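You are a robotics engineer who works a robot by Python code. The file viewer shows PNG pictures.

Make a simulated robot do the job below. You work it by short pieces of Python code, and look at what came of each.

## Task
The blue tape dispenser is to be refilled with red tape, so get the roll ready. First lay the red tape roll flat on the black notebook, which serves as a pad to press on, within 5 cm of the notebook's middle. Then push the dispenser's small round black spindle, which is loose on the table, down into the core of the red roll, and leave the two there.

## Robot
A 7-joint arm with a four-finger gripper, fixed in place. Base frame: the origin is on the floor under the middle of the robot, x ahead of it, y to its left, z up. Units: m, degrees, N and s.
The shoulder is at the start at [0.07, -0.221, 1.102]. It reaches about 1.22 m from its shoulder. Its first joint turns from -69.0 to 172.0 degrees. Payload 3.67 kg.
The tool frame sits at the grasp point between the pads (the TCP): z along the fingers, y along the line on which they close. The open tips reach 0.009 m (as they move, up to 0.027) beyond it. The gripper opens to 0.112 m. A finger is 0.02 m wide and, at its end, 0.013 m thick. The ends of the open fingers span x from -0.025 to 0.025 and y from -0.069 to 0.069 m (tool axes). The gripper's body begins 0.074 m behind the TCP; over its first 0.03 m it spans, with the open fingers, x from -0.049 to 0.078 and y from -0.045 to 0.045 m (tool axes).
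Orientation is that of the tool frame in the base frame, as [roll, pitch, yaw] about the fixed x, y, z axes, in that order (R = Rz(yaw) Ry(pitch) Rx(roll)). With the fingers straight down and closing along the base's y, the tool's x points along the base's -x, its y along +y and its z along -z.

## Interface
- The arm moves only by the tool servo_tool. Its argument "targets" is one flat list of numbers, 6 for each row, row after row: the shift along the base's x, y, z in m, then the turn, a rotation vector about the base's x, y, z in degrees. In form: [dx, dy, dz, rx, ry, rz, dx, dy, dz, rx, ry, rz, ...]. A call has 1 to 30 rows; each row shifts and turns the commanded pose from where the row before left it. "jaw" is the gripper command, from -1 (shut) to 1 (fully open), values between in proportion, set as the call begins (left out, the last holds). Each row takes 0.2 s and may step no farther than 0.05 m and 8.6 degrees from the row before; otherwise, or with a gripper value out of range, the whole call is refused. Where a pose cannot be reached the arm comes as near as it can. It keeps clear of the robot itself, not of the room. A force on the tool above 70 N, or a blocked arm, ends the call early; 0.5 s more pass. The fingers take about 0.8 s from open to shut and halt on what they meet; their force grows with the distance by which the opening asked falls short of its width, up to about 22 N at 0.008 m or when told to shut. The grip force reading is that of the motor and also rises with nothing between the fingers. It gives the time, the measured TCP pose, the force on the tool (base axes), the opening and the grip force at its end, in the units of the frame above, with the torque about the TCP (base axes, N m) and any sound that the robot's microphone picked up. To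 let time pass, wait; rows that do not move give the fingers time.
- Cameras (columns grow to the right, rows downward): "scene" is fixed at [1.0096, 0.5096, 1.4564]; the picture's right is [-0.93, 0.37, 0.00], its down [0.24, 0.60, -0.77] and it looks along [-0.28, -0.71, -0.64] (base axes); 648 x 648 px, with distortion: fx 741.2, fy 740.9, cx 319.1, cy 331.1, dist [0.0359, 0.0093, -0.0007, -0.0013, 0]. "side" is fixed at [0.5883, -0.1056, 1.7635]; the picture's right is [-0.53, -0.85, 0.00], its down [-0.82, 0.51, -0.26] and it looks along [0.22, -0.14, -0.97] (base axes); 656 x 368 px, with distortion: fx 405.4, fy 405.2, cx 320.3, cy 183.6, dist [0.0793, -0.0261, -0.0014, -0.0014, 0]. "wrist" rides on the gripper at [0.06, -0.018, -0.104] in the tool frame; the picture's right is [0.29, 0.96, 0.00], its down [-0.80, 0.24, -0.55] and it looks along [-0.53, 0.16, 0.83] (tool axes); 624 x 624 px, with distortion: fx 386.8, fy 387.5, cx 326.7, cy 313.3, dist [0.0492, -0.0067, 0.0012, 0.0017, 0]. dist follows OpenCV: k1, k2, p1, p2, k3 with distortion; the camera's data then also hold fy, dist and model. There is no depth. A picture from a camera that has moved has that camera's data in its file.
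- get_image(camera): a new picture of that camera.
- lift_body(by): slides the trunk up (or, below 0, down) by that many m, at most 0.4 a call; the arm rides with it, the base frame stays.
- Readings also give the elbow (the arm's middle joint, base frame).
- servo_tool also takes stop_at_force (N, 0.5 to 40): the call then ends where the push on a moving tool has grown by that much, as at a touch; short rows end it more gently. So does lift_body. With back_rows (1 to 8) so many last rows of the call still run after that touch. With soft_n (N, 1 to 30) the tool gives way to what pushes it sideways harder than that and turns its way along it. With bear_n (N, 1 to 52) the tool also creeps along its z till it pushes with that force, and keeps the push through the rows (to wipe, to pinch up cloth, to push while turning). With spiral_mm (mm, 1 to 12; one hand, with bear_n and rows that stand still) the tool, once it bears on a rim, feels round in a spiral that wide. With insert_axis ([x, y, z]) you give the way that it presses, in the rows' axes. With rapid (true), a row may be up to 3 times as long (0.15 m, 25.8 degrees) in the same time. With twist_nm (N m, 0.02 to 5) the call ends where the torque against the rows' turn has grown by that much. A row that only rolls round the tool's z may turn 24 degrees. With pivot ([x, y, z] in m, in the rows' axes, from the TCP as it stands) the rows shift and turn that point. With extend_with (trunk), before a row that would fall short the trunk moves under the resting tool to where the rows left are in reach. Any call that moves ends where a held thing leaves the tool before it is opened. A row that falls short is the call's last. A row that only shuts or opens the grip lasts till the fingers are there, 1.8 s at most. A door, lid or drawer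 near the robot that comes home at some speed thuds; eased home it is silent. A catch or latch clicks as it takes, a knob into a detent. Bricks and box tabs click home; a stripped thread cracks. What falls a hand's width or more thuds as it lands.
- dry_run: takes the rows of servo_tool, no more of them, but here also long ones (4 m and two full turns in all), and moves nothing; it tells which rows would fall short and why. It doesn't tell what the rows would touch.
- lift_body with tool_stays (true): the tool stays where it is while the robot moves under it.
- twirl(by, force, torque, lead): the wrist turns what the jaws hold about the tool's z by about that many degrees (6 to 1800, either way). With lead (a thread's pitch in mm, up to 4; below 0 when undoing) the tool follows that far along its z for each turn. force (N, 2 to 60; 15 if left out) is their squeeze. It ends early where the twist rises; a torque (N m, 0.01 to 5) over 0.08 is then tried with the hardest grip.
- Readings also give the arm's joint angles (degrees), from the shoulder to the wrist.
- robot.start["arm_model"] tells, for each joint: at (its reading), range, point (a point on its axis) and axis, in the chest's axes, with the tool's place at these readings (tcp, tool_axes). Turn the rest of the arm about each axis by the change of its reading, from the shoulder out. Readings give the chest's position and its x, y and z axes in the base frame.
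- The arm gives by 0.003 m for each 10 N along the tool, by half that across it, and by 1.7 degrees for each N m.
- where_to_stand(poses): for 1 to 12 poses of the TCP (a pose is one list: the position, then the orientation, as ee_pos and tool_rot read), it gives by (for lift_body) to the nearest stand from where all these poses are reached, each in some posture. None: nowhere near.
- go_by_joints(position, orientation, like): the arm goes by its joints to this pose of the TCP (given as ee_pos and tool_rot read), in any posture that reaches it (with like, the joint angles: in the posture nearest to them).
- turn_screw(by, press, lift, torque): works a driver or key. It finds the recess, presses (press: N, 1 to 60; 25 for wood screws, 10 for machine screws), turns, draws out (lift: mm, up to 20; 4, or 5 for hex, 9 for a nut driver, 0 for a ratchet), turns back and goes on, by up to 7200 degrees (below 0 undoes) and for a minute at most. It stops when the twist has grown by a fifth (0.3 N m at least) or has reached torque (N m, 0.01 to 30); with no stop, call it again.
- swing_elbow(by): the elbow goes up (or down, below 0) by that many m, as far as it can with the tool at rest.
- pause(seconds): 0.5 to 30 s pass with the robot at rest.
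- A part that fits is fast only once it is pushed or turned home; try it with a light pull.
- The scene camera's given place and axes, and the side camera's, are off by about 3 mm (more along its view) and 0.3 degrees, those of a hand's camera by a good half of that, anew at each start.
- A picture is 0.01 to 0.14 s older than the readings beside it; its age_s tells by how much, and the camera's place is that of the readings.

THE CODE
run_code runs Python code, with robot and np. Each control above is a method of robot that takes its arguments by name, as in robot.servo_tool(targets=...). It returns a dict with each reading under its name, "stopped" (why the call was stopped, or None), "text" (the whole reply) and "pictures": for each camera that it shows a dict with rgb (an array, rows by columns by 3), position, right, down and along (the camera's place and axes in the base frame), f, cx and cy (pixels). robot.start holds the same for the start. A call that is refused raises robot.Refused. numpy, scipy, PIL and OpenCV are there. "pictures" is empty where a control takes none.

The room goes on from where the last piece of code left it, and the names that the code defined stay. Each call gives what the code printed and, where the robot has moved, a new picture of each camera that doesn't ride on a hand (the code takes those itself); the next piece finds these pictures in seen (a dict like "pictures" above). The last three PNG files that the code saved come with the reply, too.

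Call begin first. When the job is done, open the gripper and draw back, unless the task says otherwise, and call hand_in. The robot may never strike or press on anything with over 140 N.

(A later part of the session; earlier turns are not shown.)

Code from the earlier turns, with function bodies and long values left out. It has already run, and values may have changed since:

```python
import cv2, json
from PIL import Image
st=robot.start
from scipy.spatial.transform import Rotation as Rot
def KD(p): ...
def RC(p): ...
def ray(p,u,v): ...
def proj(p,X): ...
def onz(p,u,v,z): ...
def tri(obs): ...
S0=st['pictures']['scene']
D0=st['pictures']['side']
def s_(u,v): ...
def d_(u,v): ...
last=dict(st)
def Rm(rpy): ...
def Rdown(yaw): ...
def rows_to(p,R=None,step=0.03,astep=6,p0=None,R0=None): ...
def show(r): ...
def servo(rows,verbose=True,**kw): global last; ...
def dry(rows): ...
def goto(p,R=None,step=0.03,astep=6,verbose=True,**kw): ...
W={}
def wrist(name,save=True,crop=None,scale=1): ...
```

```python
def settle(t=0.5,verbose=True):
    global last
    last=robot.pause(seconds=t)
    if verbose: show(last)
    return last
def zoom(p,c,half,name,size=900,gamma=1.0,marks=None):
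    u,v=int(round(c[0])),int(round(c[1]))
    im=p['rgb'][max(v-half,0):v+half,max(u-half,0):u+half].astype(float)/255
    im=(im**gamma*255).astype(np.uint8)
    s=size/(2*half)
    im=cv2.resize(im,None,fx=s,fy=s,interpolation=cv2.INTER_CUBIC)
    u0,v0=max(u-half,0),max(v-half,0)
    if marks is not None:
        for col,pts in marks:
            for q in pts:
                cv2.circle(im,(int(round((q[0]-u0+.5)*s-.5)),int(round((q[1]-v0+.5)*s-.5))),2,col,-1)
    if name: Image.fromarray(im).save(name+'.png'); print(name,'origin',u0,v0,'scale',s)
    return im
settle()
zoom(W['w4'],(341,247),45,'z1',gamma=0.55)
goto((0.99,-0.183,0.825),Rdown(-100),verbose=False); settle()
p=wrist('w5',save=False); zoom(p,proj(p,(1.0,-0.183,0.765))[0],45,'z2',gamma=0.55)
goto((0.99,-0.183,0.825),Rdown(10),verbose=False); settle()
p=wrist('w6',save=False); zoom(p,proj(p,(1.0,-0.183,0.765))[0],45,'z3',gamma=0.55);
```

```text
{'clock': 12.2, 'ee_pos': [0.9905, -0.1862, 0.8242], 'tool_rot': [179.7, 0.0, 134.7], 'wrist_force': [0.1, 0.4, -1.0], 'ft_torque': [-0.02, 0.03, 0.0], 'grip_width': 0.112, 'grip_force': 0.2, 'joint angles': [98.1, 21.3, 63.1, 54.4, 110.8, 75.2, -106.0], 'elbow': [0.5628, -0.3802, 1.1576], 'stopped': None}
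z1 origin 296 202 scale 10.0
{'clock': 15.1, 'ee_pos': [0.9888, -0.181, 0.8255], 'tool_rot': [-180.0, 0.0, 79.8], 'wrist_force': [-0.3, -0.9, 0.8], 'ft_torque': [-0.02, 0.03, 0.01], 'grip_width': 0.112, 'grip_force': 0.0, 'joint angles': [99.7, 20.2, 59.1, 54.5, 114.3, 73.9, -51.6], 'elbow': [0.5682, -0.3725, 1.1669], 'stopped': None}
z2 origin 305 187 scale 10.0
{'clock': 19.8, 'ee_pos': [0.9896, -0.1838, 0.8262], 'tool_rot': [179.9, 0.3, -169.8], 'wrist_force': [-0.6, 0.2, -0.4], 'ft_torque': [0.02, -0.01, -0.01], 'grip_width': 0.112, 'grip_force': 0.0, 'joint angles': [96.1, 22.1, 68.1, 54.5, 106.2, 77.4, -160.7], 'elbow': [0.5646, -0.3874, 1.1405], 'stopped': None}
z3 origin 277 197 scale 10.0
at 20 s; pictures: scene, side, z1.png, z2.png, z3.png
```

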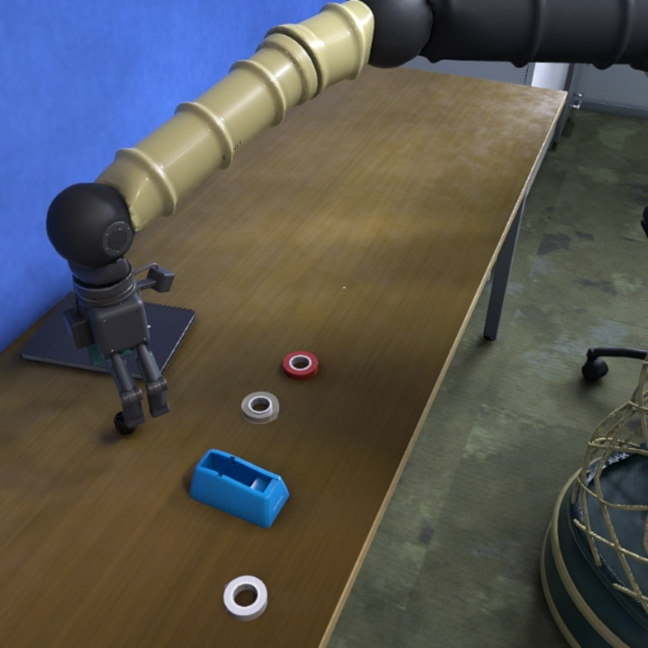

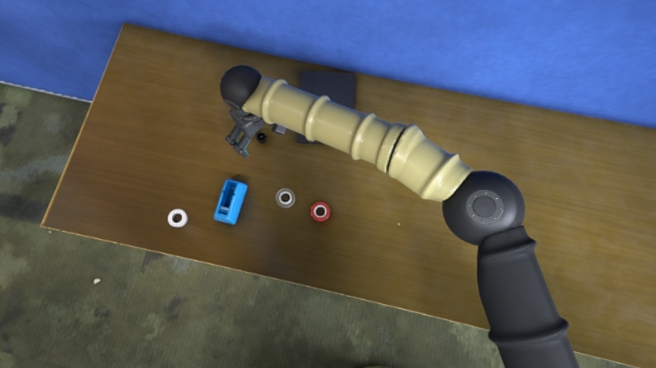

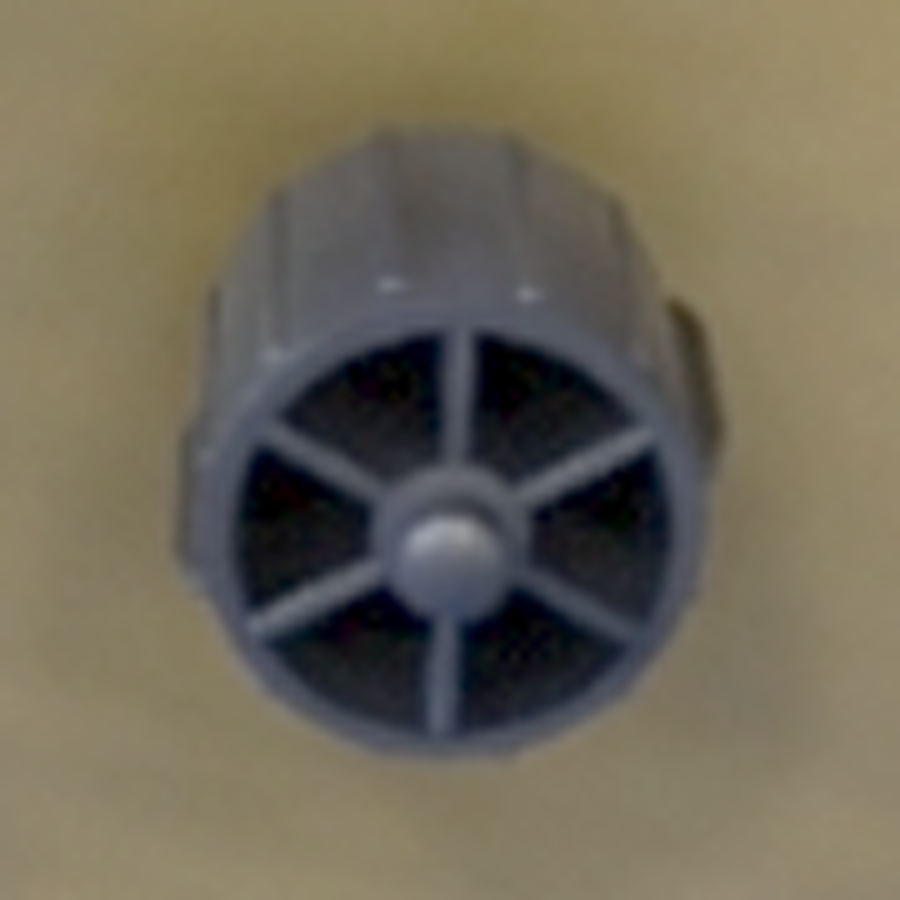

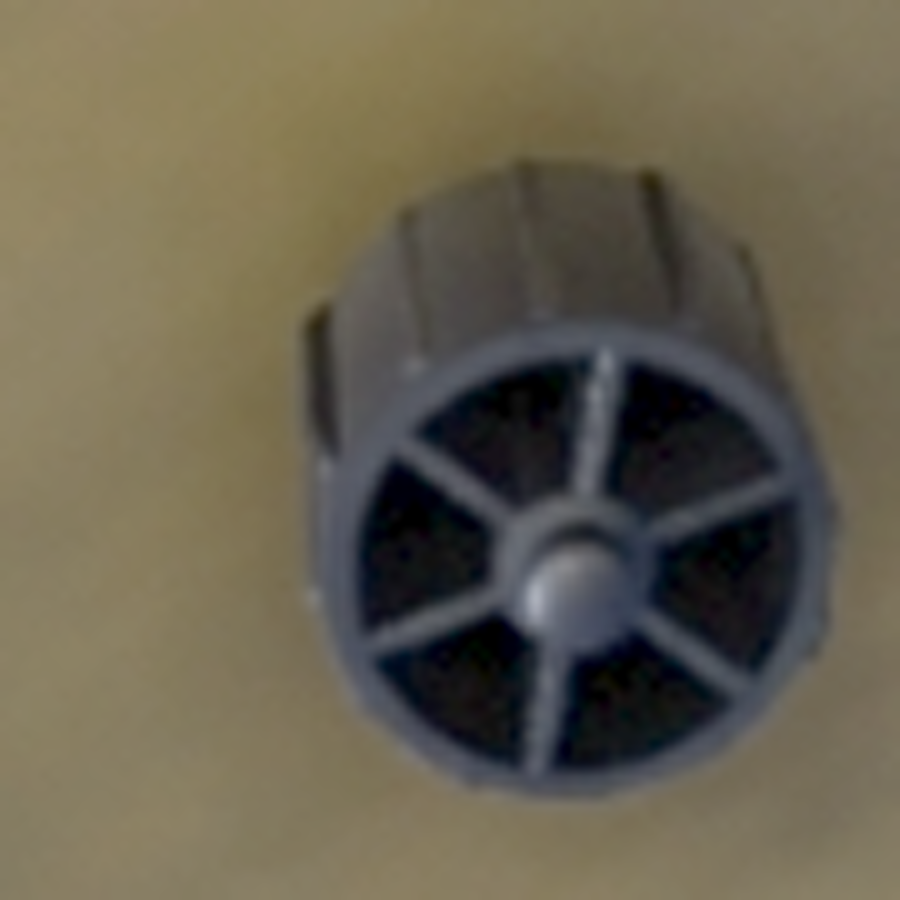

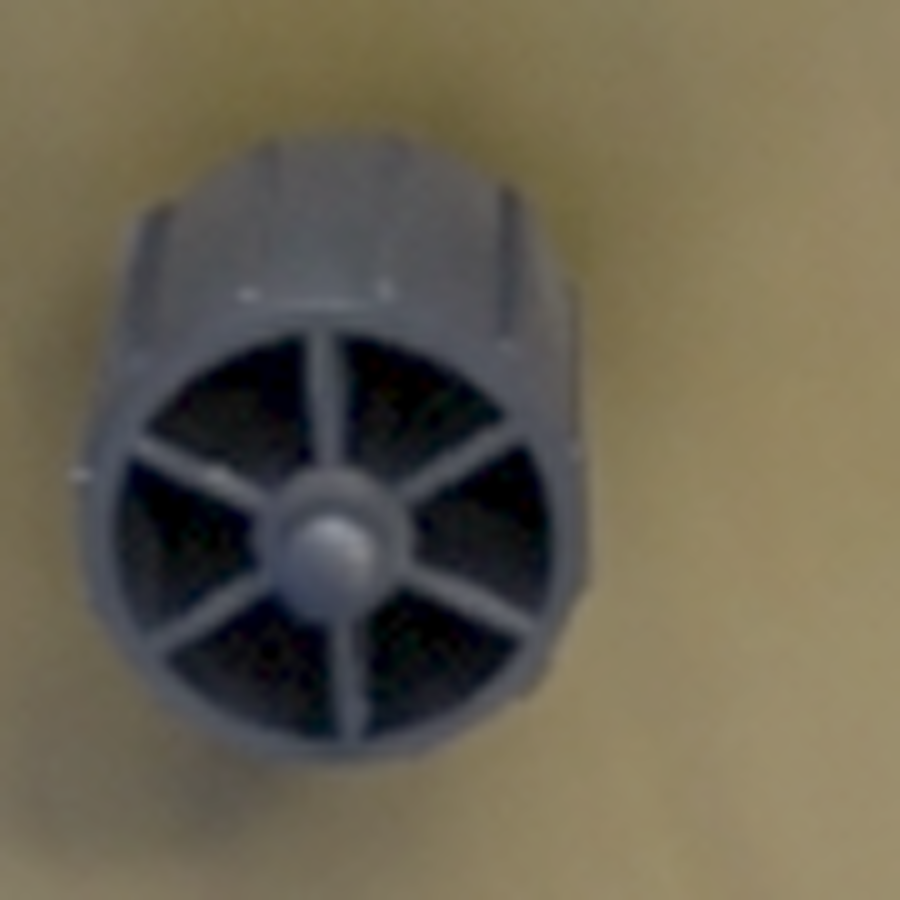

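```python
def zp(o,s,q): return ((q[0]+.5)/s-.5+o[0],(q[1]+.5)/s-.5+o[1])
sp={'w4':((296,202),[(459,330),(655,433),(638,638),(440,737),(252,630),(268,425)]),
'w5':((305,187),[(603,352),(790,483),(748,692),(535,772),(368,645),(403,445)]),
'w6':((277,197),[(322,330),(520,432),(533,628),(352,738),(152,647),(133,440)])}
def inter(pts):
    A=[];b=[]
    for i in range(3):
        a=np.array(pts[i],float);c=np.array(pts[i+3],float);n=np.array([-(c-a)[1],(c-a)[0]]);n/=np.linalg.norm(n);A.append(n);b.append(n@a)
    return np.linalg.lstsq(np.array(A),np.array(b),rcond=None)[0]
obs=[(W[k],*zp(o,10,inter(pts))) for k,(o,pts) in sp.items()]
X,res=tri(obs);print('spindle top centre',X,res)
print(tri(obs+[(W['w3'],679/2-.25,442/2-.25)]))
for k,(o,pts) in sp.items():
    P=np.array([onz(W[k],*zp(o,10,q),X[2]) for q in pts]);print(k,P.mean(0),np.linalg.norm(P-P.mean(0),axis=1))
# outer widths
for k,o,a,b in [('w4',(296,202),(195,530),(708,530)),('w6',(277,197),(80,535),(590,535))]:
    print('outer d',np.linalg.norm(onz(W[k],*zp(o,10,a),X[2])-onz(W[k],*zp(o,10,b),X[2])))
th=np.linspace(0,2*np.pi,60)
def circ(c,r,z): return np.c_[c[0]+r*np.cos(th),c[1]+r*np.sin(th),np.full_like(th,z)]
ims=[]
for k in ['w4','w5','w6']:
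    p=W[k]
    ims.append(zoom(p,proj(p,X-[0,0,.01])[0],40,None,size=640,gamma=.55,marks=[((255,0,0),proj(p,circ(X,.012,X[2]))),((0,255,0),proj(p,circ(X,.012,X[2]-.025))),((0,0,255),proj(p,circ(X,.012,X[2]-.02)))]))
Image.fromarray(np.hstack(ims)).save('z1.png')
zoom(W['w2'],(325,213),60,'z2',size=960,gamma=.8)
zoom(S0,(125,422),25,'z3',size=800,gamma=.55);
```

```text
spindle top centre [ 1.0056 -0.1861  0.7678] [0.0009, 0.0004, 0.0006]
(array([ 1.0058, -0.1861,  0.7679]), [0.0008, 0.0005, 0.0008, 0.0006])
w4 [ 1.0064 -0.1855  0.7678] [0.0099 0.0103 0.0102 0.0103 0.0103 0.01  ]
w5 [ 1.0058 -0.1866  0.7678] [0.0101 0.0102 0.0103 0.0102 0.0099 0.0098]
w6 [ 1.0052 -0.1865  0.7678] [0.01   0.0099 0.0101 0.0102 0.0102 0.0102]
outer d 0.023371075574938418
outer d 0.02326066840992781
z2 origin 265 153 scale 8.0
z3 origin 100 397 scale 16.0
at 20 s; pictures: z1.png, z2.png, z3.png
```

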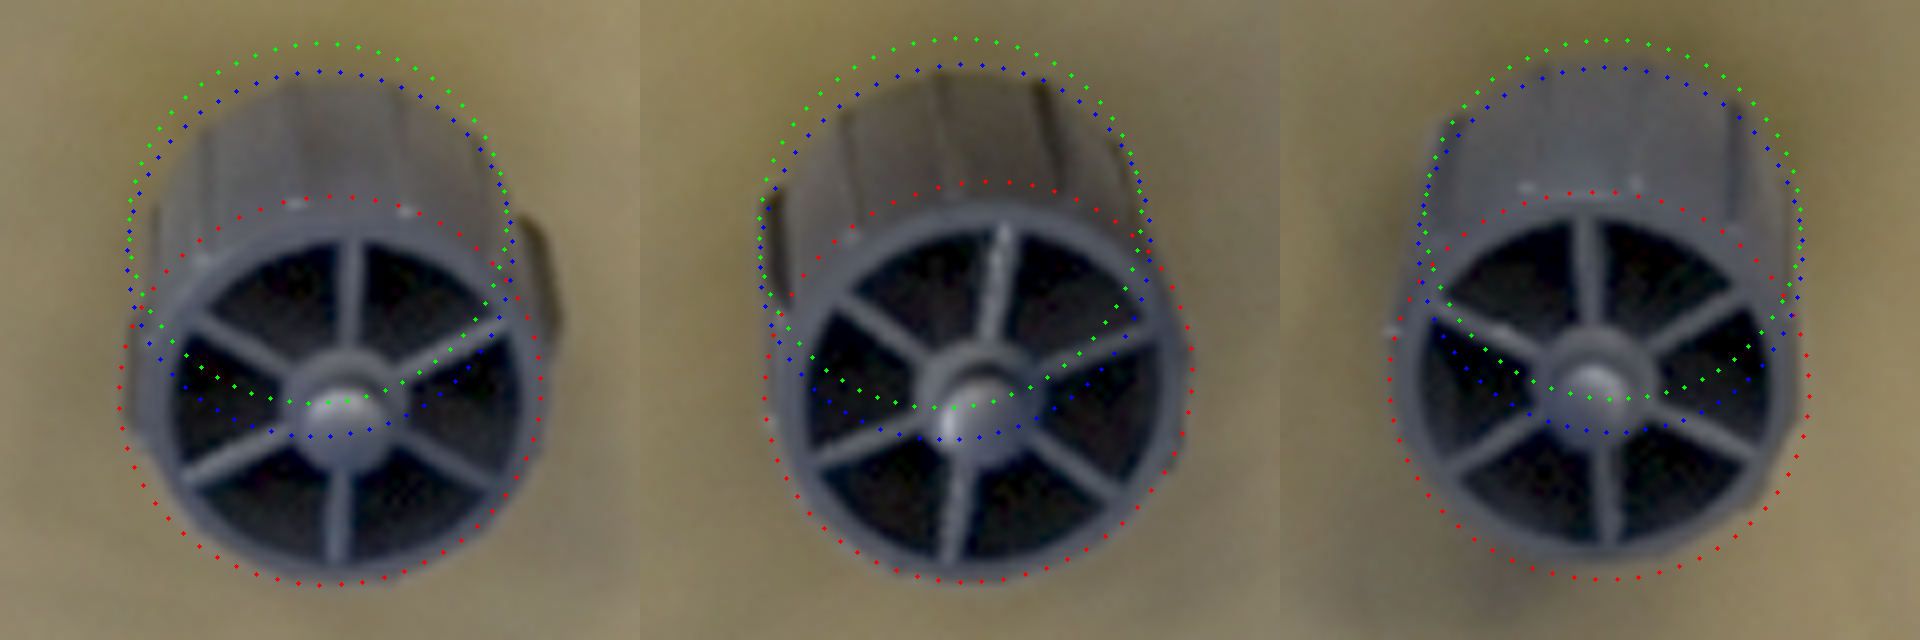

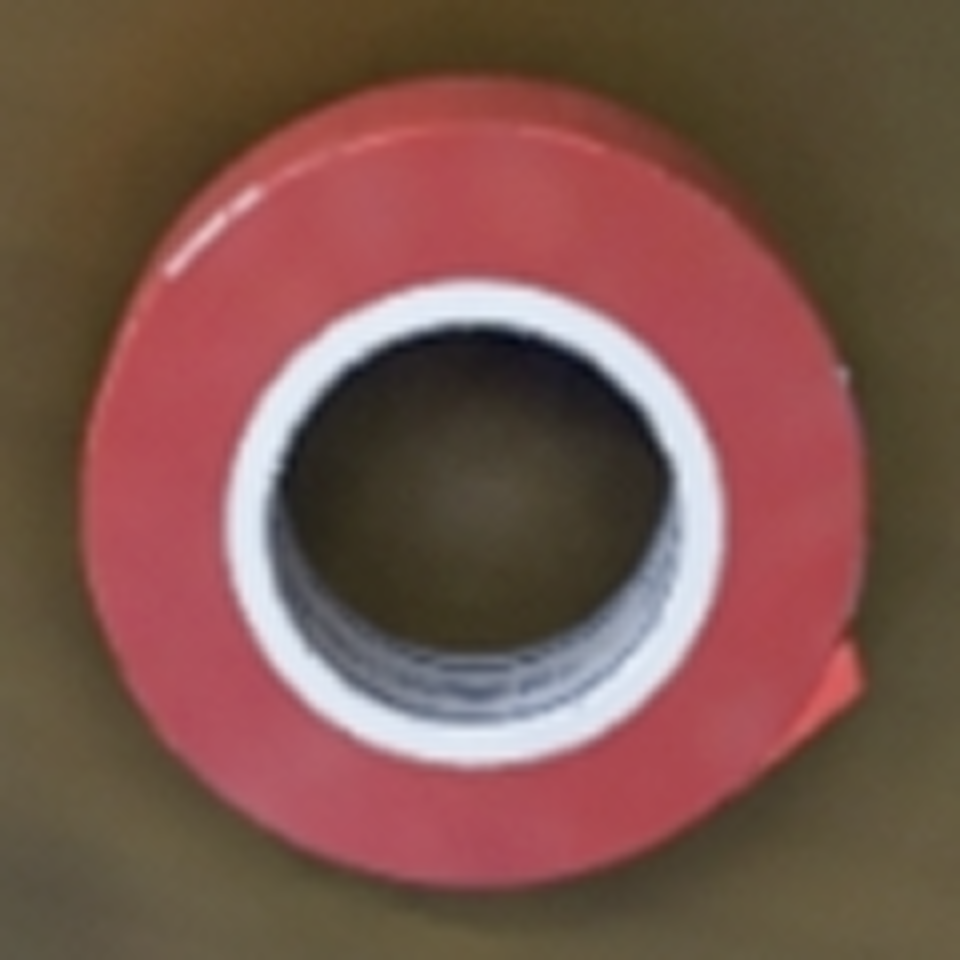

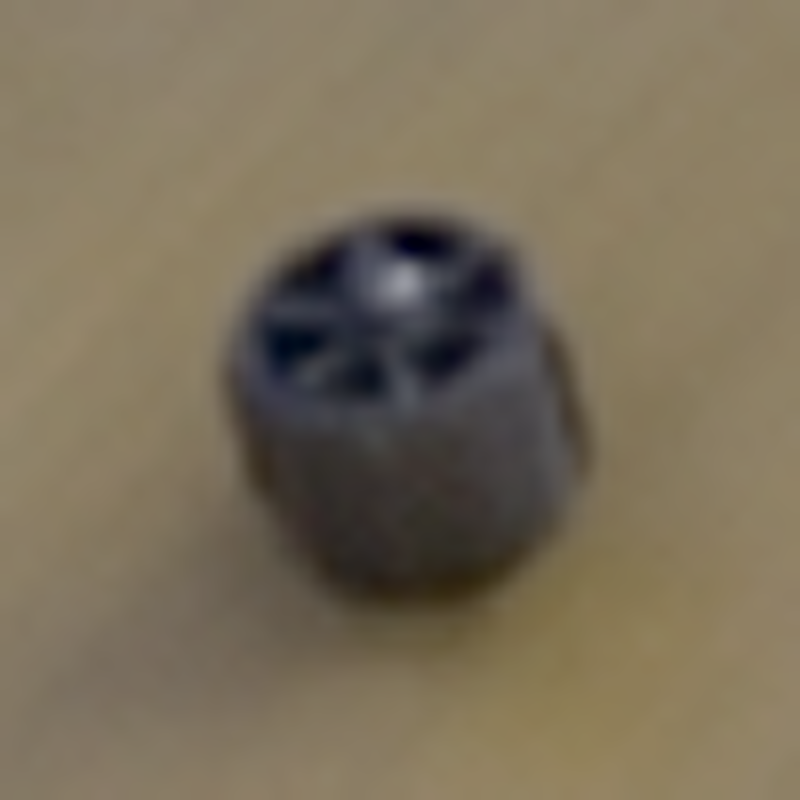

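```python
from scipy.optimize import least_squares
from scipy.ndimage import map_coordinates
def ring_edges(p,c,rmax,n=72):
    # inner and outer edges of white core ring, outer edge of red, along rays from pixel c
    im=p['rgb'].astype(float); inn=[];out=[];red=[]
    rr=np.arange(0,rmax,0.1)
    for a in np.linspace(0,2*np.pi,n,endpoint=False):
        xs=c[0]+rr*np.cos(a);ys=c[1]+rr*np.sin(a)
        R,G,B=[map_coordinates(im[...,i],[ys,xs],order=1) for i in range(3)]
        i=np.argmax(G); 
        j=i
        lo=G[min(i+60,len(G)-1)]; t=(G[i]+lo)/2
        while j<len(G)-1 and G[j]>t: j+=1
        out.append((xs[j],ys[j]))
        k=i; lo2=G[max(i-50,0):i].min(); t=(G[i]+lo2)/2
        while k>0 and G[k]>t: k-=1
        inn.append((xs[k],ys[k]))
        q=R-G; m=j+20; m=min(m,len(G)-1); t=q[m:m+30].mean()/2+5
        while m<len(G)-1 and q[m]>t: m+=1
        red.append((xs[m],ys[m]))
    return np.array(inn),np.array(out),np.array(red)
def fitc(P):
    f=lambda x: np.hypot(P[:,0]-x[0],P[:,1]-x[1])-x[2]
    s=least_squares(f,[*P[:,:2].mean(0),0.012],loss='soft_l1',f_scale=0.0002); return s.x,np.median(np.abs(f(s.x)))
E={'w1':ring_edges(W['w1'],(328,170),50),'w2':ring_edges(W['w2'],(324,218),65)}
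for z in [0.750,0.755,0.76,0.765]:
    for k,e in E.items():
        print(z,k,[fitc(np.array([onz(W[k],*q,z) for q in ee]))[0] for ee in e])
p=W['w2']
c,_=fitc(np.array([onz(p,*q,0.757) for q in E['w2'][1]]))
zoom(p,(325,213),60,'z1',size=960,gamma=.8,marks=[((0,255,0),proj(p,circ(c,.0122,0.757))),((0,0,255),proj(p,circ(c,.0122,0.745))),((255,255,0),proj(p,circ(c,.0235,0.757))),((0,255,255),proj(p,circ(c,.0235,0.745)))]);
```

```text
0.75 w1 [array([ 0.7596, -0.2132,  0.0127]), array([ 0.7598, -0.2131,  0.0155]), array([ 0.7593, -0.2129,  0.0247])]
0.75 w2 [array([ 0.7605, -0.2132,  0.0128]), array([ 0.7606, -0.2131,  0.0154]), array([ 0.76  , -0.2128,  0.0247])]
0.755 w1 [array([ 0.7585, -0.2126,  0.0125]), array([ 0.7587, -0.2125,  0.0152]), array([ 0.7582, -0.2124,  0.0243])]
0.755 w2 [array([ 0.7589, -0.2123,  0.0125]), array([ 0.759 , -0.2123,  0.015 ]), array([ 0.7584, -0.212 ,  0.024 ])]
0.76 w1 [array([ 0.7574, -0.2121,  0.0123]), array([ 0.7576, -0.212 ,  0.0149]), array([ 0.7571, -0.2118,  0.0239])]
0.76 w2 [array([ 0.7573, -0.2114,  0.0121]), array([ 0.7574, -0.2114,  0.0146]), array([ 0.7568, -0.2111,  0.0234])]
0.765 w1 [array([ 0.7564, -0.2115,  0.012 ]), array([ 0.7566, -0.2114,  0.0147]), array([ 0.7561, -0.2112,  0.0234])]
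0.765 w2 [array([ 0.7557, -0.2105,  0.0118]), array([ 0.7558, -0.2105,  0.0142]), array([ 0.7552, -0.2102,  0.0227])]
z1 origin 265 153 scale 8.0
at 20 s; pictures: z1.png
```

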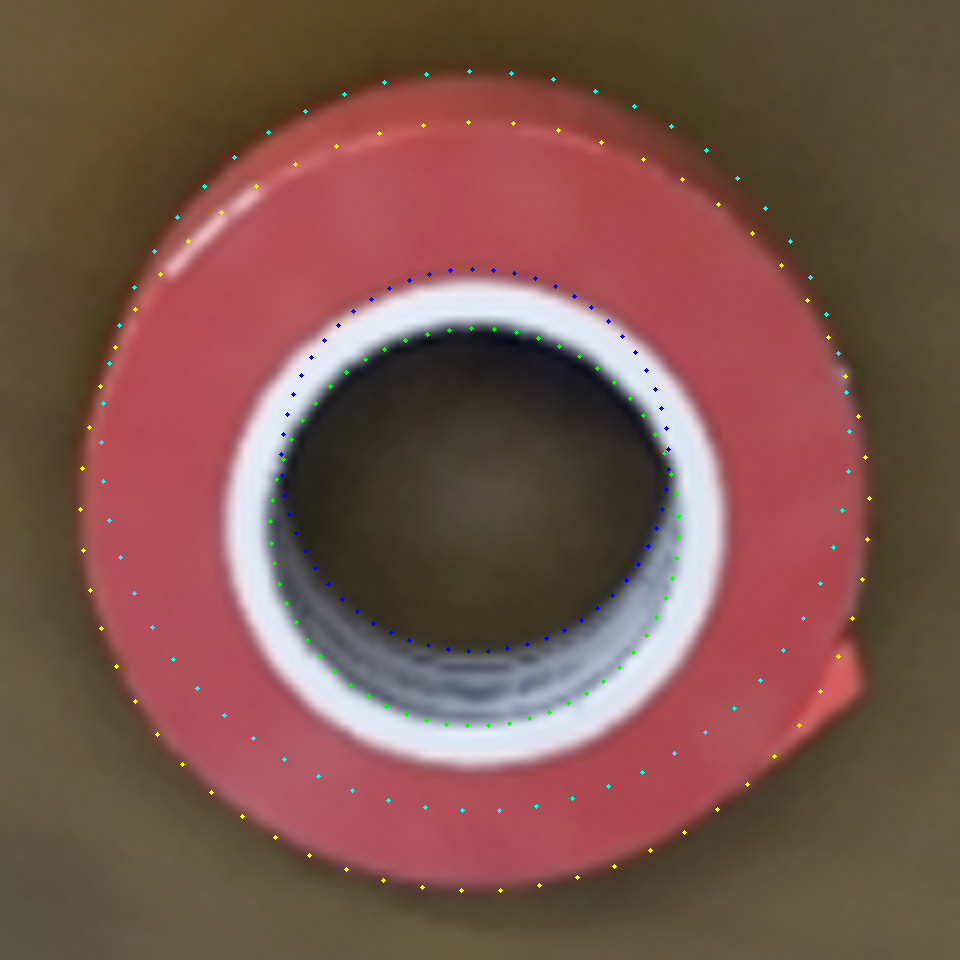

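```python
def jawfor(w): return float(np.clip(w/0.056-1,-1,1))
def grip(w,n=5,verbose=True):
    r=servo([[0]*6]*n,verbose=False,jaw=jawfor(w))
    if verbose: show(r)
    return r
goto((0.99,-0.183,0.88),Rdown(-45),verbose=False)
goto((0.73,-0.32,0.86),Rdown(-45),verbose=False)
grip(0.048)
goto((0.73,-0.32,0.79),Rdown(-45),verbose=False); settle()
wrist('g48',scale=1.5)
r=servo([[0,0,-0.002,0,0,0]]*20,stop_at_force=3)
settle()
```

```text
{'clock': 26.8, 'ee_pos': [0.731, -0.3208, 0.8591], 'tool_rot': [-179.9, 0.0, 135.1], 'wrist_force': [0.0, 0.4, 0.3], 'ft_torque': [0.03, -0.01, -0.01], 'grip_width': 0.0476, 'grip_force': 0.1, 'joint angles': [113.4, 53.8, 56.2, 104.9, 99.9, 73.0, -89.6], 'elbow': [0.3819, -0.6212, 1.2167], 'stopped': None}
{'clock': 28.4, 'ee_pos': [0.7301, -0.3206, 0.7922], 'tool_rot': [-179.9, 0.0, 135.1], 'wrist_force': [0.7, 0.3, 0.3], 'ft_torque': [-0.02, -0.01, 0.0], 'grip_width': 0.0476, 'grip_force': 0.1, 'joint angles': [109.0, 52.7, 54.1, 104.1, 96.6, 67.7, -88.7], 'elbow': [0.3966, -0.6184, 1.1944], 'stopped': None}
clock: 31.8
ee_pos: [0.728, -0.3196, 0.7657]
tool_rot: [-180.0, 0.0, 135.1]
wrist_force: [-0.4, 0.0, 1.6]
ft_torque: [0.0, -0.02, 0.02]
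grip_width: 0.0476
grip_force: 0.1
joint angles: [107.3, 52.1, 53.3, 103.7, 95.4, 65.6, -88.2]
elbow: [0.4033, -0.6127, 1.1863]
joints allow a turn about the tool's z of: [260.0, -80.0]
trunk travel left (down, up): [-0.552, 0.288]
chest position: [0.0007, -0.0006, 1.1046]
chest axes: [[1.0, 0.0, -0.0001], [0.0, 1.0, 0.0006], [0.0001, -0.0006, 1.0]]
stopped in row 14: the force on the tool changed by as much as was asked; the commanded pose now lies on the row's line, as far along as the tool got
{'clock': 32.3, 'ee_pos': [0.7297, -0.3188, 0.7672], 'tool_rot': [-179.9, 0.0, 135.1], 'wrist_force': [0.0, -1.2, 1.9], 'ft_torque': [0.04, -0.02, -0.02], 'grip_width': 0.0476, 'grip_force': 0.1, 'joint angles': [107.3, 52.1, 53.3, 103.8, 95.4, 65.6, -88.1], 'elbow': [0.4071, -0.6135, 1.1856], 'stopped': None}
at 32 s; pictures: scene, side, g48.png
```

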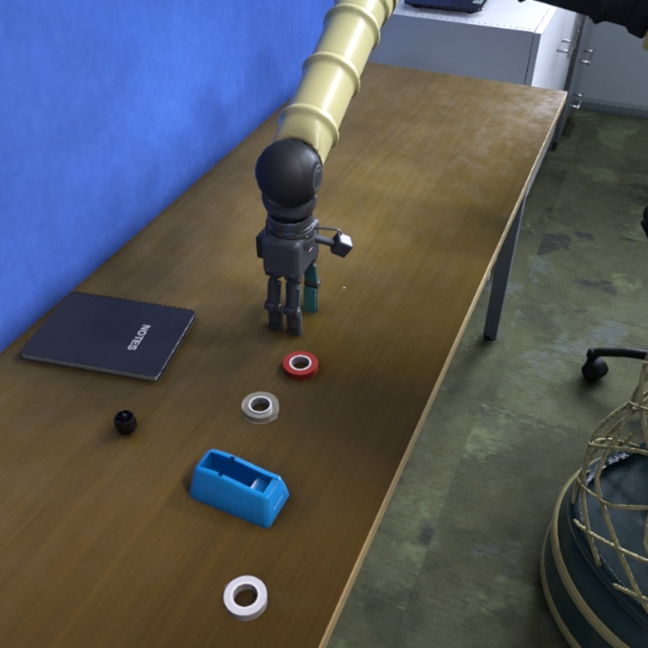

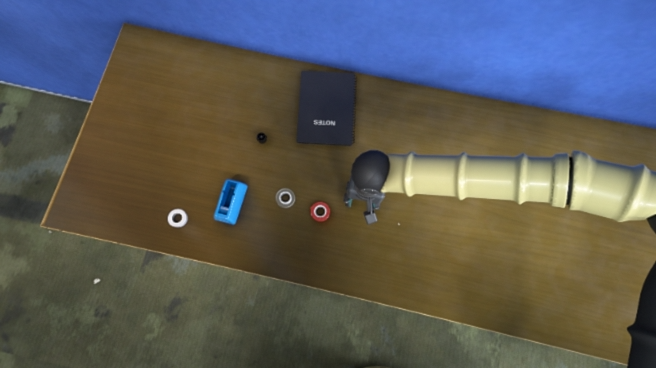

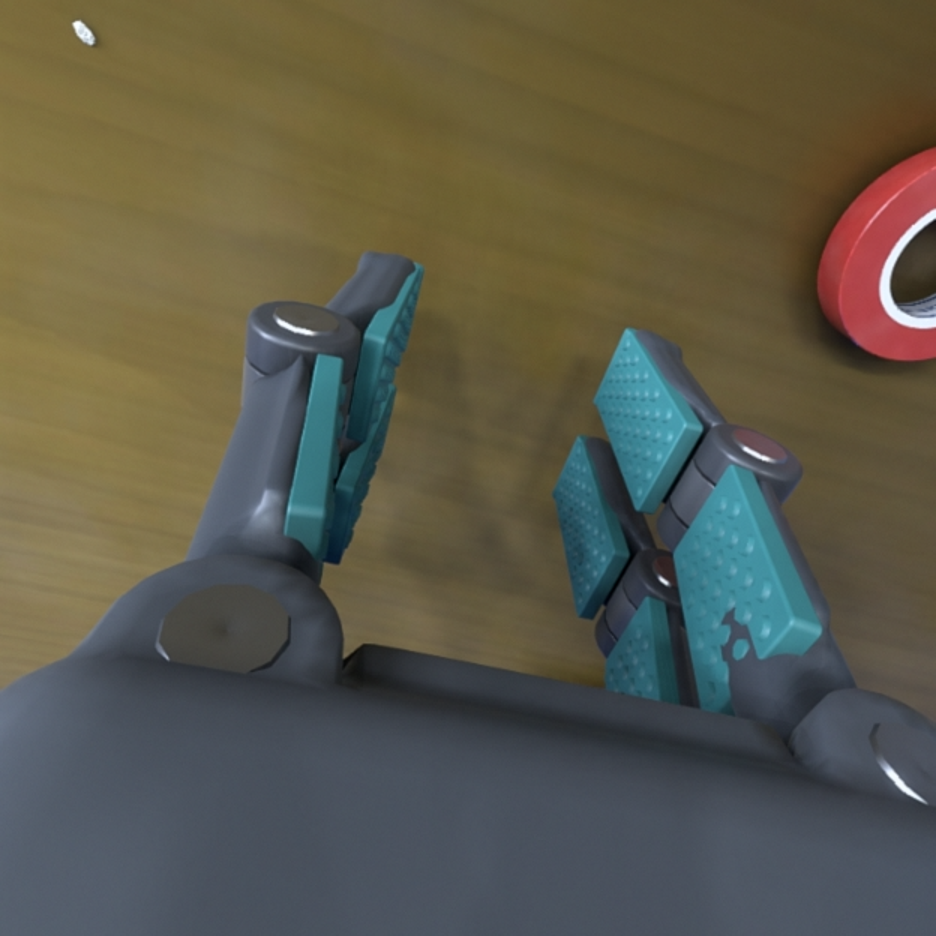

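```python
settle(1.0)
servo([[0,0,-0.001,0,0,0]]+[[0]*6]*2,verbose=False); settle(1.0)
servo([[0,0,0.012,0,0,0]],verbose=False); settle(1.0)
grip(0.0235); settle()
wrist('g23',scale=1.5)
r=servo([[0,0,-0.001,0,0,0]]*15,stop_at_force=4)
settle(1.0)
servo([[0,0,0.02,0,0,0]]*2,verbose=False); settle(1.0)
```

```text
{'clock': 33.3, 'ee_pos': [0.7297, -0.3188, 0.7672], 'tool_rot': [-179.9, 0.0, 135.1], 'wrist_force': [1.4, -0.2, 1.8], 'ft_torque': [-0.02, -0.05, -0.03], 'grip_width': 0.0476, 'grip_force': 0.0, 'joint angles': [107.3, 52.1, 53.3, 103.8, 95.4, 65.6, -88.1], 'elbow': [0.4071, -0.6135, 1.1856], 'stopped': None}
{'clock': 34.9, 'ee_pos': [0.73, -0.3183, 0.7672], 'tool_rot': [-179.9, 0.0, 135.1], 'wrist_force': [-0.3, 0.5, 0.9], 'ft_torque': [0.04, 0.0, -0.02], 'grip_width': 0.0476, 'grip_force': 0.2, 'joint angles': [107.3, 52.0, 53.3, 103.7, 95.4, 65.6, -88.1], 'elbow': [0.4035, -0.6152, 1.187], 'stopped': None}
{'clock': 36.7, 'ee_pos': [0.729, -0.3199, 0.777], 'tool_rot': [-179.9, 0.0, 135.1], 'wrist_force': [0.8, -0.6, 0.1], 'ft_torque': [-0.01, -0.02, 0.01], 'grip_width': 0.0476, 'grip_force': 0.0, 'joint angles': [108.1, 52.3, 53.5, 103.9, 96.0, 66.5, -88.4], 'elbow': [0.403, -0.6112, 1.1931], 'stopped': None}
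{'clock': 38.1, 'ee_pos': [0.7287, -0.3196, 0.7771], 'tool_rot': [179.8, -0.2, 135.3], 'wrist_force': [0.0, 0.4, -0.7], 'ft_torque': [-0.01, 0.0, -0.02], 'grip_width': 0.0235, 'grip_force': 0.0, 'joint angles': [108.1, 52.5, 53.6, 104.0, 96.1, 66.1, -88.5], 'elbow': [0.3993, -0.6156, 1.1868], 'stopped': None}
{'clock': 38.6, 'ee_pos': [0.7287, -0.3196, 0.7771], 'tool_rot': [179.8, -0.2, 135.3], 'wrist_force': [-0.2, 0.3, 0.5], 'ft_torque': [0.0, 0.01, 0.0], 'grip_width': 0.0235, 'grip_force': 0.0, 'joint angles': [108.1, 52.5, 53.6, 104.0, 96.1, 66.1, -88.5], 'elbow': [0.3993, -0.6156, 1.1868], 'stopped': None}
clock: 41.8
ee_pos: [0.7293, -0.3203, 0.7677]
tool_rot: [179.8, -0.1, 135.2]
wrist_force: [-0.6, -0.5, 1.7]
ft_torque: [-0.05, -0.05, -0.01]
grip_width: 0.0235
grip_force: 0.2
joint angles: [107.4, 52.2, 53.2, 103.7, 95.5, 65.4, -88.3]
elbow: [0.4029, -0.6156, 1.1851]
joints allow a turn about the tool's z of: [260.0, -80.0]
trunk travel left (down, up): [-0.552, 0.288]
chest position: [0.0007, -0.0005, 1.1046]
chest axes: [[1.0, 0.0001, -0.0001], [-0.0001, 1.0, 0.0005], [0.0001, -0.0005, 1.0]]
stopped in row 14: the force on the tool changed by as much as was asked; the commanded pose now lies on the row's line, as far along as the tool got
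{'clock': 42.8, 'ee_pos': [0.7292, -0.3203, 0.7677], 'tool_rot': [179.8, -0.1, 135.2], 'wrist_force': [-0.8, 1.3, 1.9], 'ft_torque': [-0.02, -0.03, 0.0], 'grip_width': 0.0235, 'grip_force': 0.1, 'joint angles': [107.4, 52.3, 53.2, 103.7, 95.5, 65.4, -88.3], 'elbow': [0.4044, -0.6147, 1.187], 'stopped': None}
{'clock': 44.7, 'ee_pos': [0.729, -0.3193, 0.8065], 'tool_rot': [179.7, -0.1, 135.2], 'wrist_force': [0.0, 0.0, -0.5], 'ft_torque': [0.02, -0.01, -0.01], 'grip_width': 0.0235, 'grip_force': 0.1, 'joint angles': [110.5, 52.9, 53.9, 104.6, 97.6, 68.2, -88.8], 'elbow': [0.3934, -0.6198, 1.2044], 'stopped': None}
at 45 s; pictures: scene, side, g23.png
```

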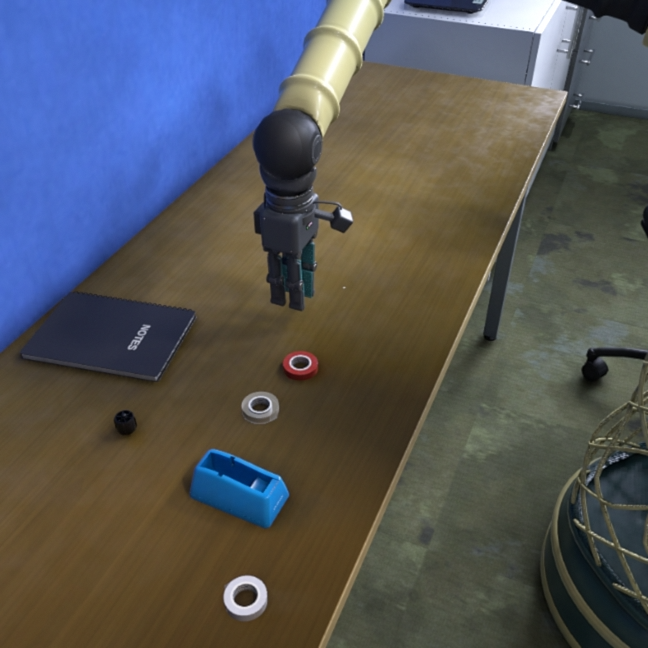

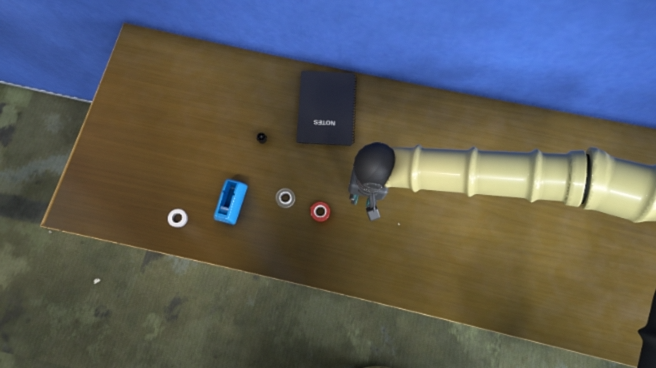

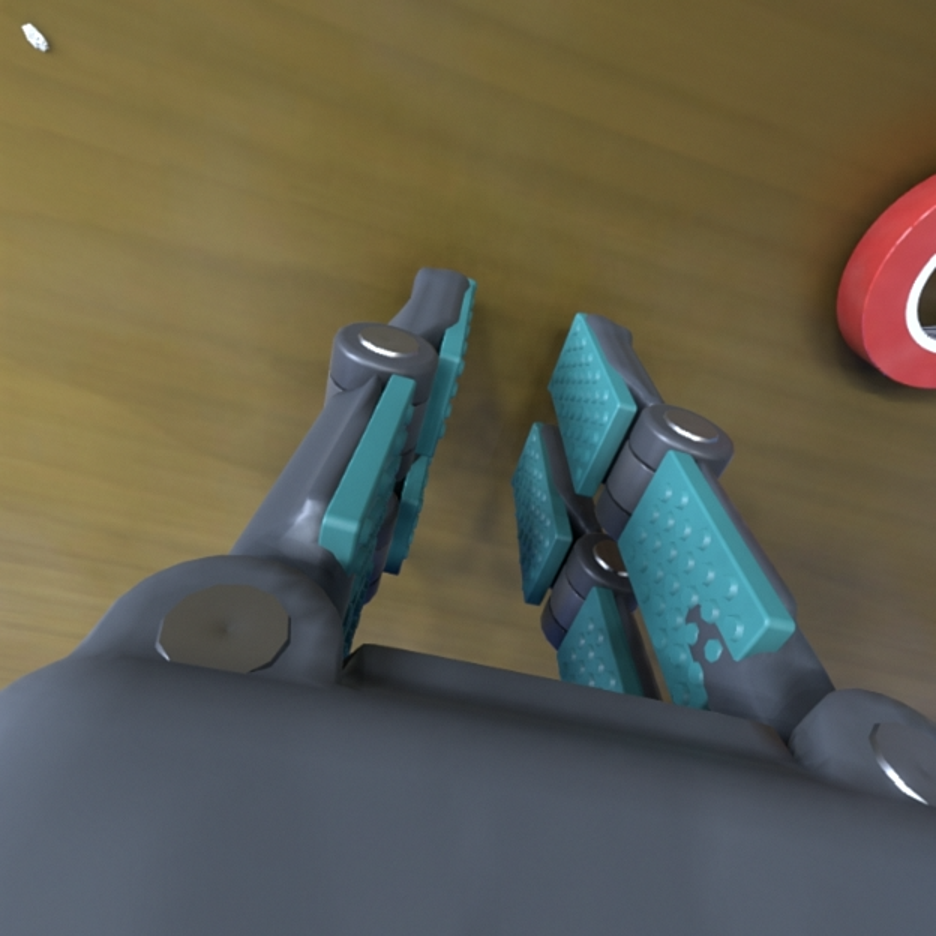

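```python
def totool(p,X): return Rm(p['rot']).inv().apply(np.array(X)-p['tcp'])
def toolray(p,u,v):
    o,d=ray(p,u,v); return totool(p,o), Rm(p['rot']).inv().apply(d)
def ony(p,u,v,y):
    o,d=toolray(p,u,v); return o+d*(y-o[1])/d[1]
def onx(p,u,v,x):
    o,d=toolray(p,u,v); return o+d*(x-o[0])/d[0]
print('cam in tool',totool(W['g48'],W['g48']['position']))
for k,w,pts in [('g48',0.0476,[(629,330),(596,400),(581,437),(553,493),(702,428),(644,511)]),('g23',0.0235,[(579,314),(549,387),(535,424),(512,482),(636,407),(583,494)])]:
    for q in pts: print(k,q,ony(W[k],*zp((0,0),1.5,q),w/2))
for k,q in [('g48',(422,265)),('g48',(629,330)),('g23',(475,281)),('g23',(579,314))]:
    print(k,q,onx(W[k],*zp((0,0),1.5,q),0.025))
print('speck',tri([(W['w1'],*zp((0,0),2,(51,185))),(W['g48'],*zp((0,0),1.5,(84,33))),(W['g23'],*zp((0,0),1.5,(35,38))),(S0,344,287)]))
```

```text
cam in tool [ 0.0615 -0.0184 -0.1045]
g48 (629, 330) [0.0268 0.0238 0.0195]
g48 (596, 400) [0.0086 0.0238 0.0203]
g48 (581, 437) [-0.0013  0.0238  0.0192]
g48 (553, 493) [-0.0206  0.0238  0.0212]
g48 (702, 428) [ 0.0297  0.0238 -0.029 ]
g48 (644, 511) [ 0.0114  0.0238 -0.0263]
g23 (579, 314) [0.0269 0.0118 0.0136]
g23 (549, 387) [0.0091 0.0118 0.0147]
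g23 (535, 424) [-0.0006  0.0118  0.0143]
g23 (512, 482) [-0.0181  0.0118  0.0147]
g23 (636, 407) [ 0.0307  0.0118 -0.0348]
g23 (583, 494) [ 0.0129  0.0118 -0.0312]
g48 (422, 265) [ 0.025  -0.0232  0.0274]
g48 (629, 330) [0.025  0.026  0.0261]
g23 (475, 281) [ 0.025  -0.0102  0.0215]
g23 (579, 314) [0.025  0.0134 0.0203]
speck (array([ 0.6307, -0.3558,  0.7543]), [0.0011, 0.0012, 0.0029, 0.0049])
at 45 s; pictures: none, as the robot has not moved
```

```python
def fine(p,R,tol=0.0007,n=3,verbose=True):
    for i in range(n):
        if np.linalg.norm(np.array(p)-last['ee_pos'])<tol and (R*Rm(last['tool_rot']).inv()).magnitude()<np.radians(0.3): break
        servo(rows_to(p,R,step=0.01)+[[0]*6]*2,verbose=False)
    settle(0.5,verbose)
grip(0.07,verbose=False)
goto((0.729,-0.32,0.83),Rdown(-45),verbose=False)
goto((0.758,-0.2135,0.83),Rdown(-45),verbose=False); settle(0.5,False)
goto((0.758,-0.2135,0.79),Rdown(-45),step=0.01,verbose=False); settle(0.5,False)
fine((0.758,-0.2135,0.79),Rdown(-45))
p=wrist('w7',scale=1.5)
e=ring_edges(p,proj(p,(0.7587,-0.2123,0.755))[0],75)
for z in [0.753,0.755,0.757]:
    cs=[fitc(np.array([onz(p,*q,z) for q in ee]))[0] for ee in e]
    print(z,cs,totool(p,[*cs[1][:2],z]))
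```

```text
{'clock': 53.0, 'ee_pos': [0.759, -0.2135, 0.7895], 'tool_rot': [-180.0, -0.1, 135.0], 'wrist_force': [-0.5, -0.4, -0.5], 'ft_torque': [-0.01, 0.05, -0.01], 'grip_width': 0.0695, 'grip_force': 0.0, 'joint angles': [106.9, 41.7, 56.0, 100.7, 99.2, 66.0, -81.9], 'elbow': [0.4677, -0.5455, 1.2007], 'stopped': None}
0.753 [array([ 0.7582, -0.2111,  0.0126]), array([ 0.7584, -0.2111,  0.0151]), array([ 0.7578, -0.2107,  0.0242])] [0.0021 0.0012 0.0365]
0.755 [array([ 0.7574, -0.2107,  0.0124]), array([ 0.7576, -0.2107,  0.0149]), array([ 0.757 , -0.2103,  0.0239])] [0.0029 0.001  0.0345]
0.757 [array([ 0.7566, -0.2103,  0.0123]), array([ 0.7568, -0.2103,  0.0147]), array([ 0.7563, -0.2099,  0.0235])] [0.0037 0.0007 0.0325]
at 53 s; pictures: scene, side, w7.png
```

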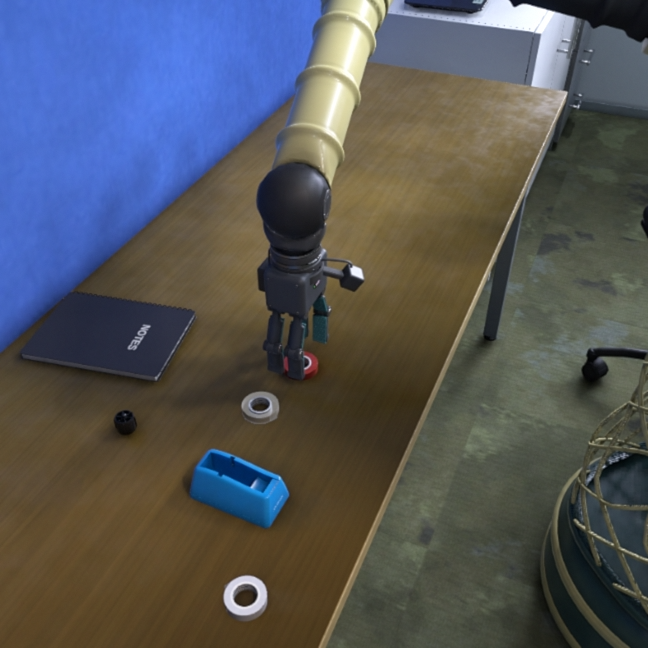

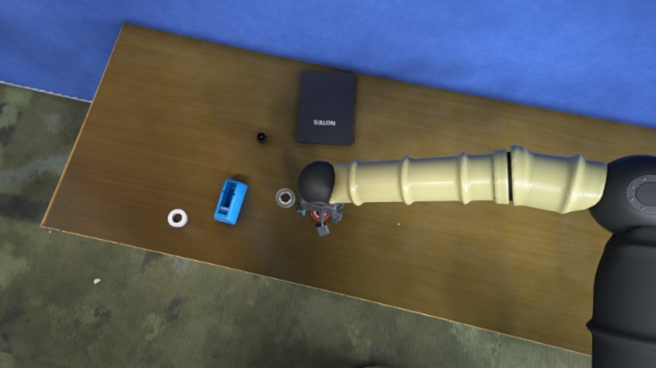

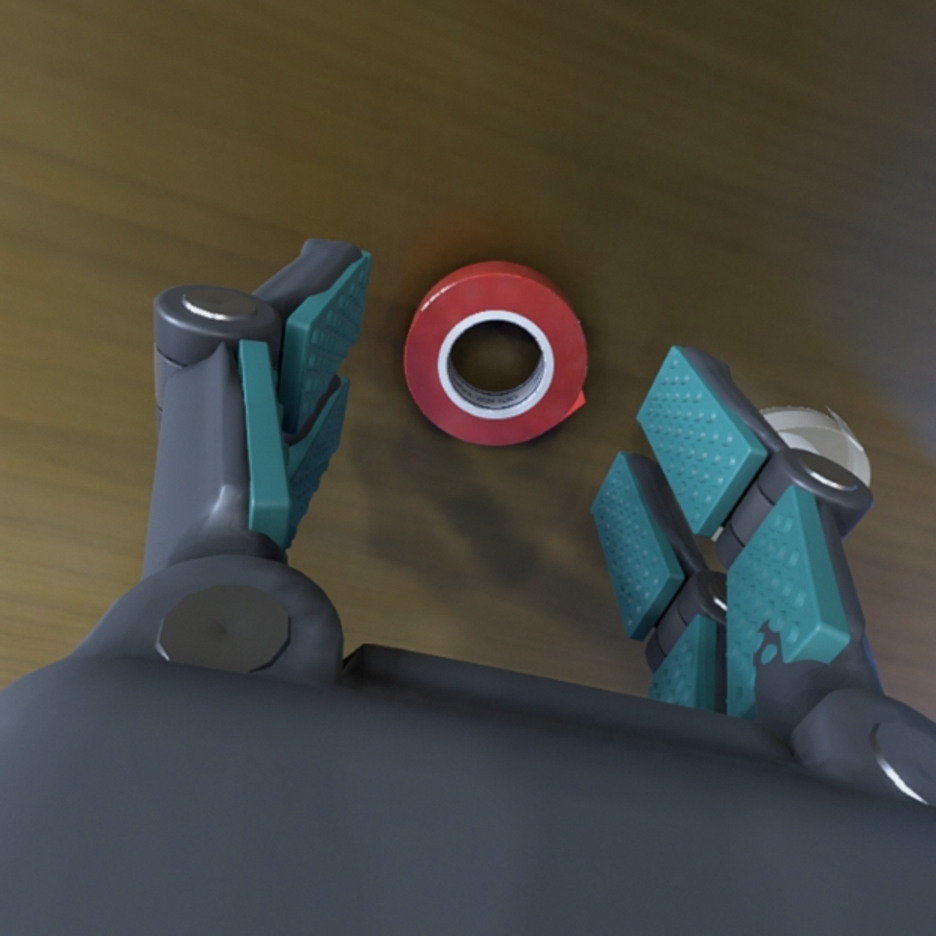

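```python
goto((0.758,-0.2125,0.7695),Rdown(-45),step=0.004,verbose=False,stop_at_force=5); print(last['stopped']); settle()
grip(0.056,n=3); grip(0.040,n=6); settle()
zgrip=last['ee_pos'][2]
p=wrist('w8',scale=1.5)
servo([[0,0,0.005,0,0,0]]*2+[[0,0,0.01,0,0,0]]*4); settle()
p=wrist('w9',scale=1.5)
```

```text
None
{'clock': 55.2, 'ee_pos': [0.7558, -0.2117, 0.7716], 'tool_rot': [-180.0, -0.1, 135.0], 'wrist_force': [1.1, 0.3, -0.2], 'ft_torque': [0.01, 0.03, -0.06], 'grip_width': 0.0695, 'grip_force': 0.0, 'joint angles': [105.7, 41.2, 55.4, 100.5, 98.2, 64.6, -81.3], 'elbow': [0.4739, -0.5415, 1.1933], 'stopped': None}
{'clock': 56.2, 'ee_pos': [0.7559, -0.2122, 0.7712], 'tool_rot': [179.9, 0.3, 135.1], 'wrist_force': [-0.3, 0.3, 0.3], 'ft_torque': [-0.02, -0.02, -0.02], 'grip_width': 0.0554, 'grip_force': 0.0, 'joint angles': [105.8, 41.3, 55.3, 100.8, 97.7, 64.4, -80.9], 'elbow': [0.4739, -0.5415, 1.1933], 'stopped': None}
{'clock': 57.8, 'ee_pos': [0.7572, -0.2119, 0.7707], 'tool_rot': [-179.6, 0.5, 135.1], 'wrist_force': [0.0, 0.4, 0.9], 'ft_torque': [0.0, 0.0, 0.01], 'grip_width': 0.0492, 'grip_force': 18.9, 'joint angles': [105.8, 41.0, 55.2, 100.5, 97.7, 64.7, -80.9], 'elbow': [0.4715, -0.5375, 1.1947], 'stopped': None}
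{'clock': 58.3, 'ee_pos': [0.7572, -0.2119, 0.7707], 'tool_rot': [-179.6, 0.5, 135.1], 'wrist_force': [0.2, 0.2, 1.7], 'ft_torque': [0.0, -0.02, -0.03], 'grip_width': 0.0492, 'grip_force': 18.4, 'joint angles': [105.8, 41.0, 55.2, 100.5, 97.7, 64.7, -80.9], 'elbow': [0.4715, -0.5375, 1.1947], 'stopped': None}
clock: 59.9
ee_pos: [0.7563, -0.2123, 0.8207]
tool_rot: [-179.6, 0.5, 135.1]
wrist_force: [-0.1, 0.8, 0.2]
ft_torque: [0.05, 0.01, 0.01]
grip_width: 0.0492
grip_force: 18.7
joint angles: [109.5, 41.9, 56.3, 101.7, 100.4, 67.9, -81.6]
elbow: [0.4602, -0.5467, 1.2176]
joints allow a turn about the tool's z of: [290.0, -90.0]
trunk travel left (down, up): [-0.552, 0.288]
chest position: [-0.0005, 0.0003, 1.1014]
chest axes: [[1.0, 0.0, -0.0001], [0.0, 1.0, 0.0005], [0.0001, -0.0005, 1.0]]
{'clock': 60.4, 'ee_pos': [0.7566, -0.2125, 0.8205], 'tool_rot': [-179.6, 0.5, 135.1], 'wrist_force': [0.1, -0.6, 0.1], 'ft_torque': [0.02, 0.0, -0.04], 'grip_width': 0.0492, 'grip_force': 18.9, 'joint angles': [109.4, 41.9, 56.3, 101.7, 100.4, 68.0, -81.6], 'elbow': [0.4602, -0.5467, 1.2176], 'stopped': None}
at 60 s; pictures: scene, side, w8.png, w9.png
```

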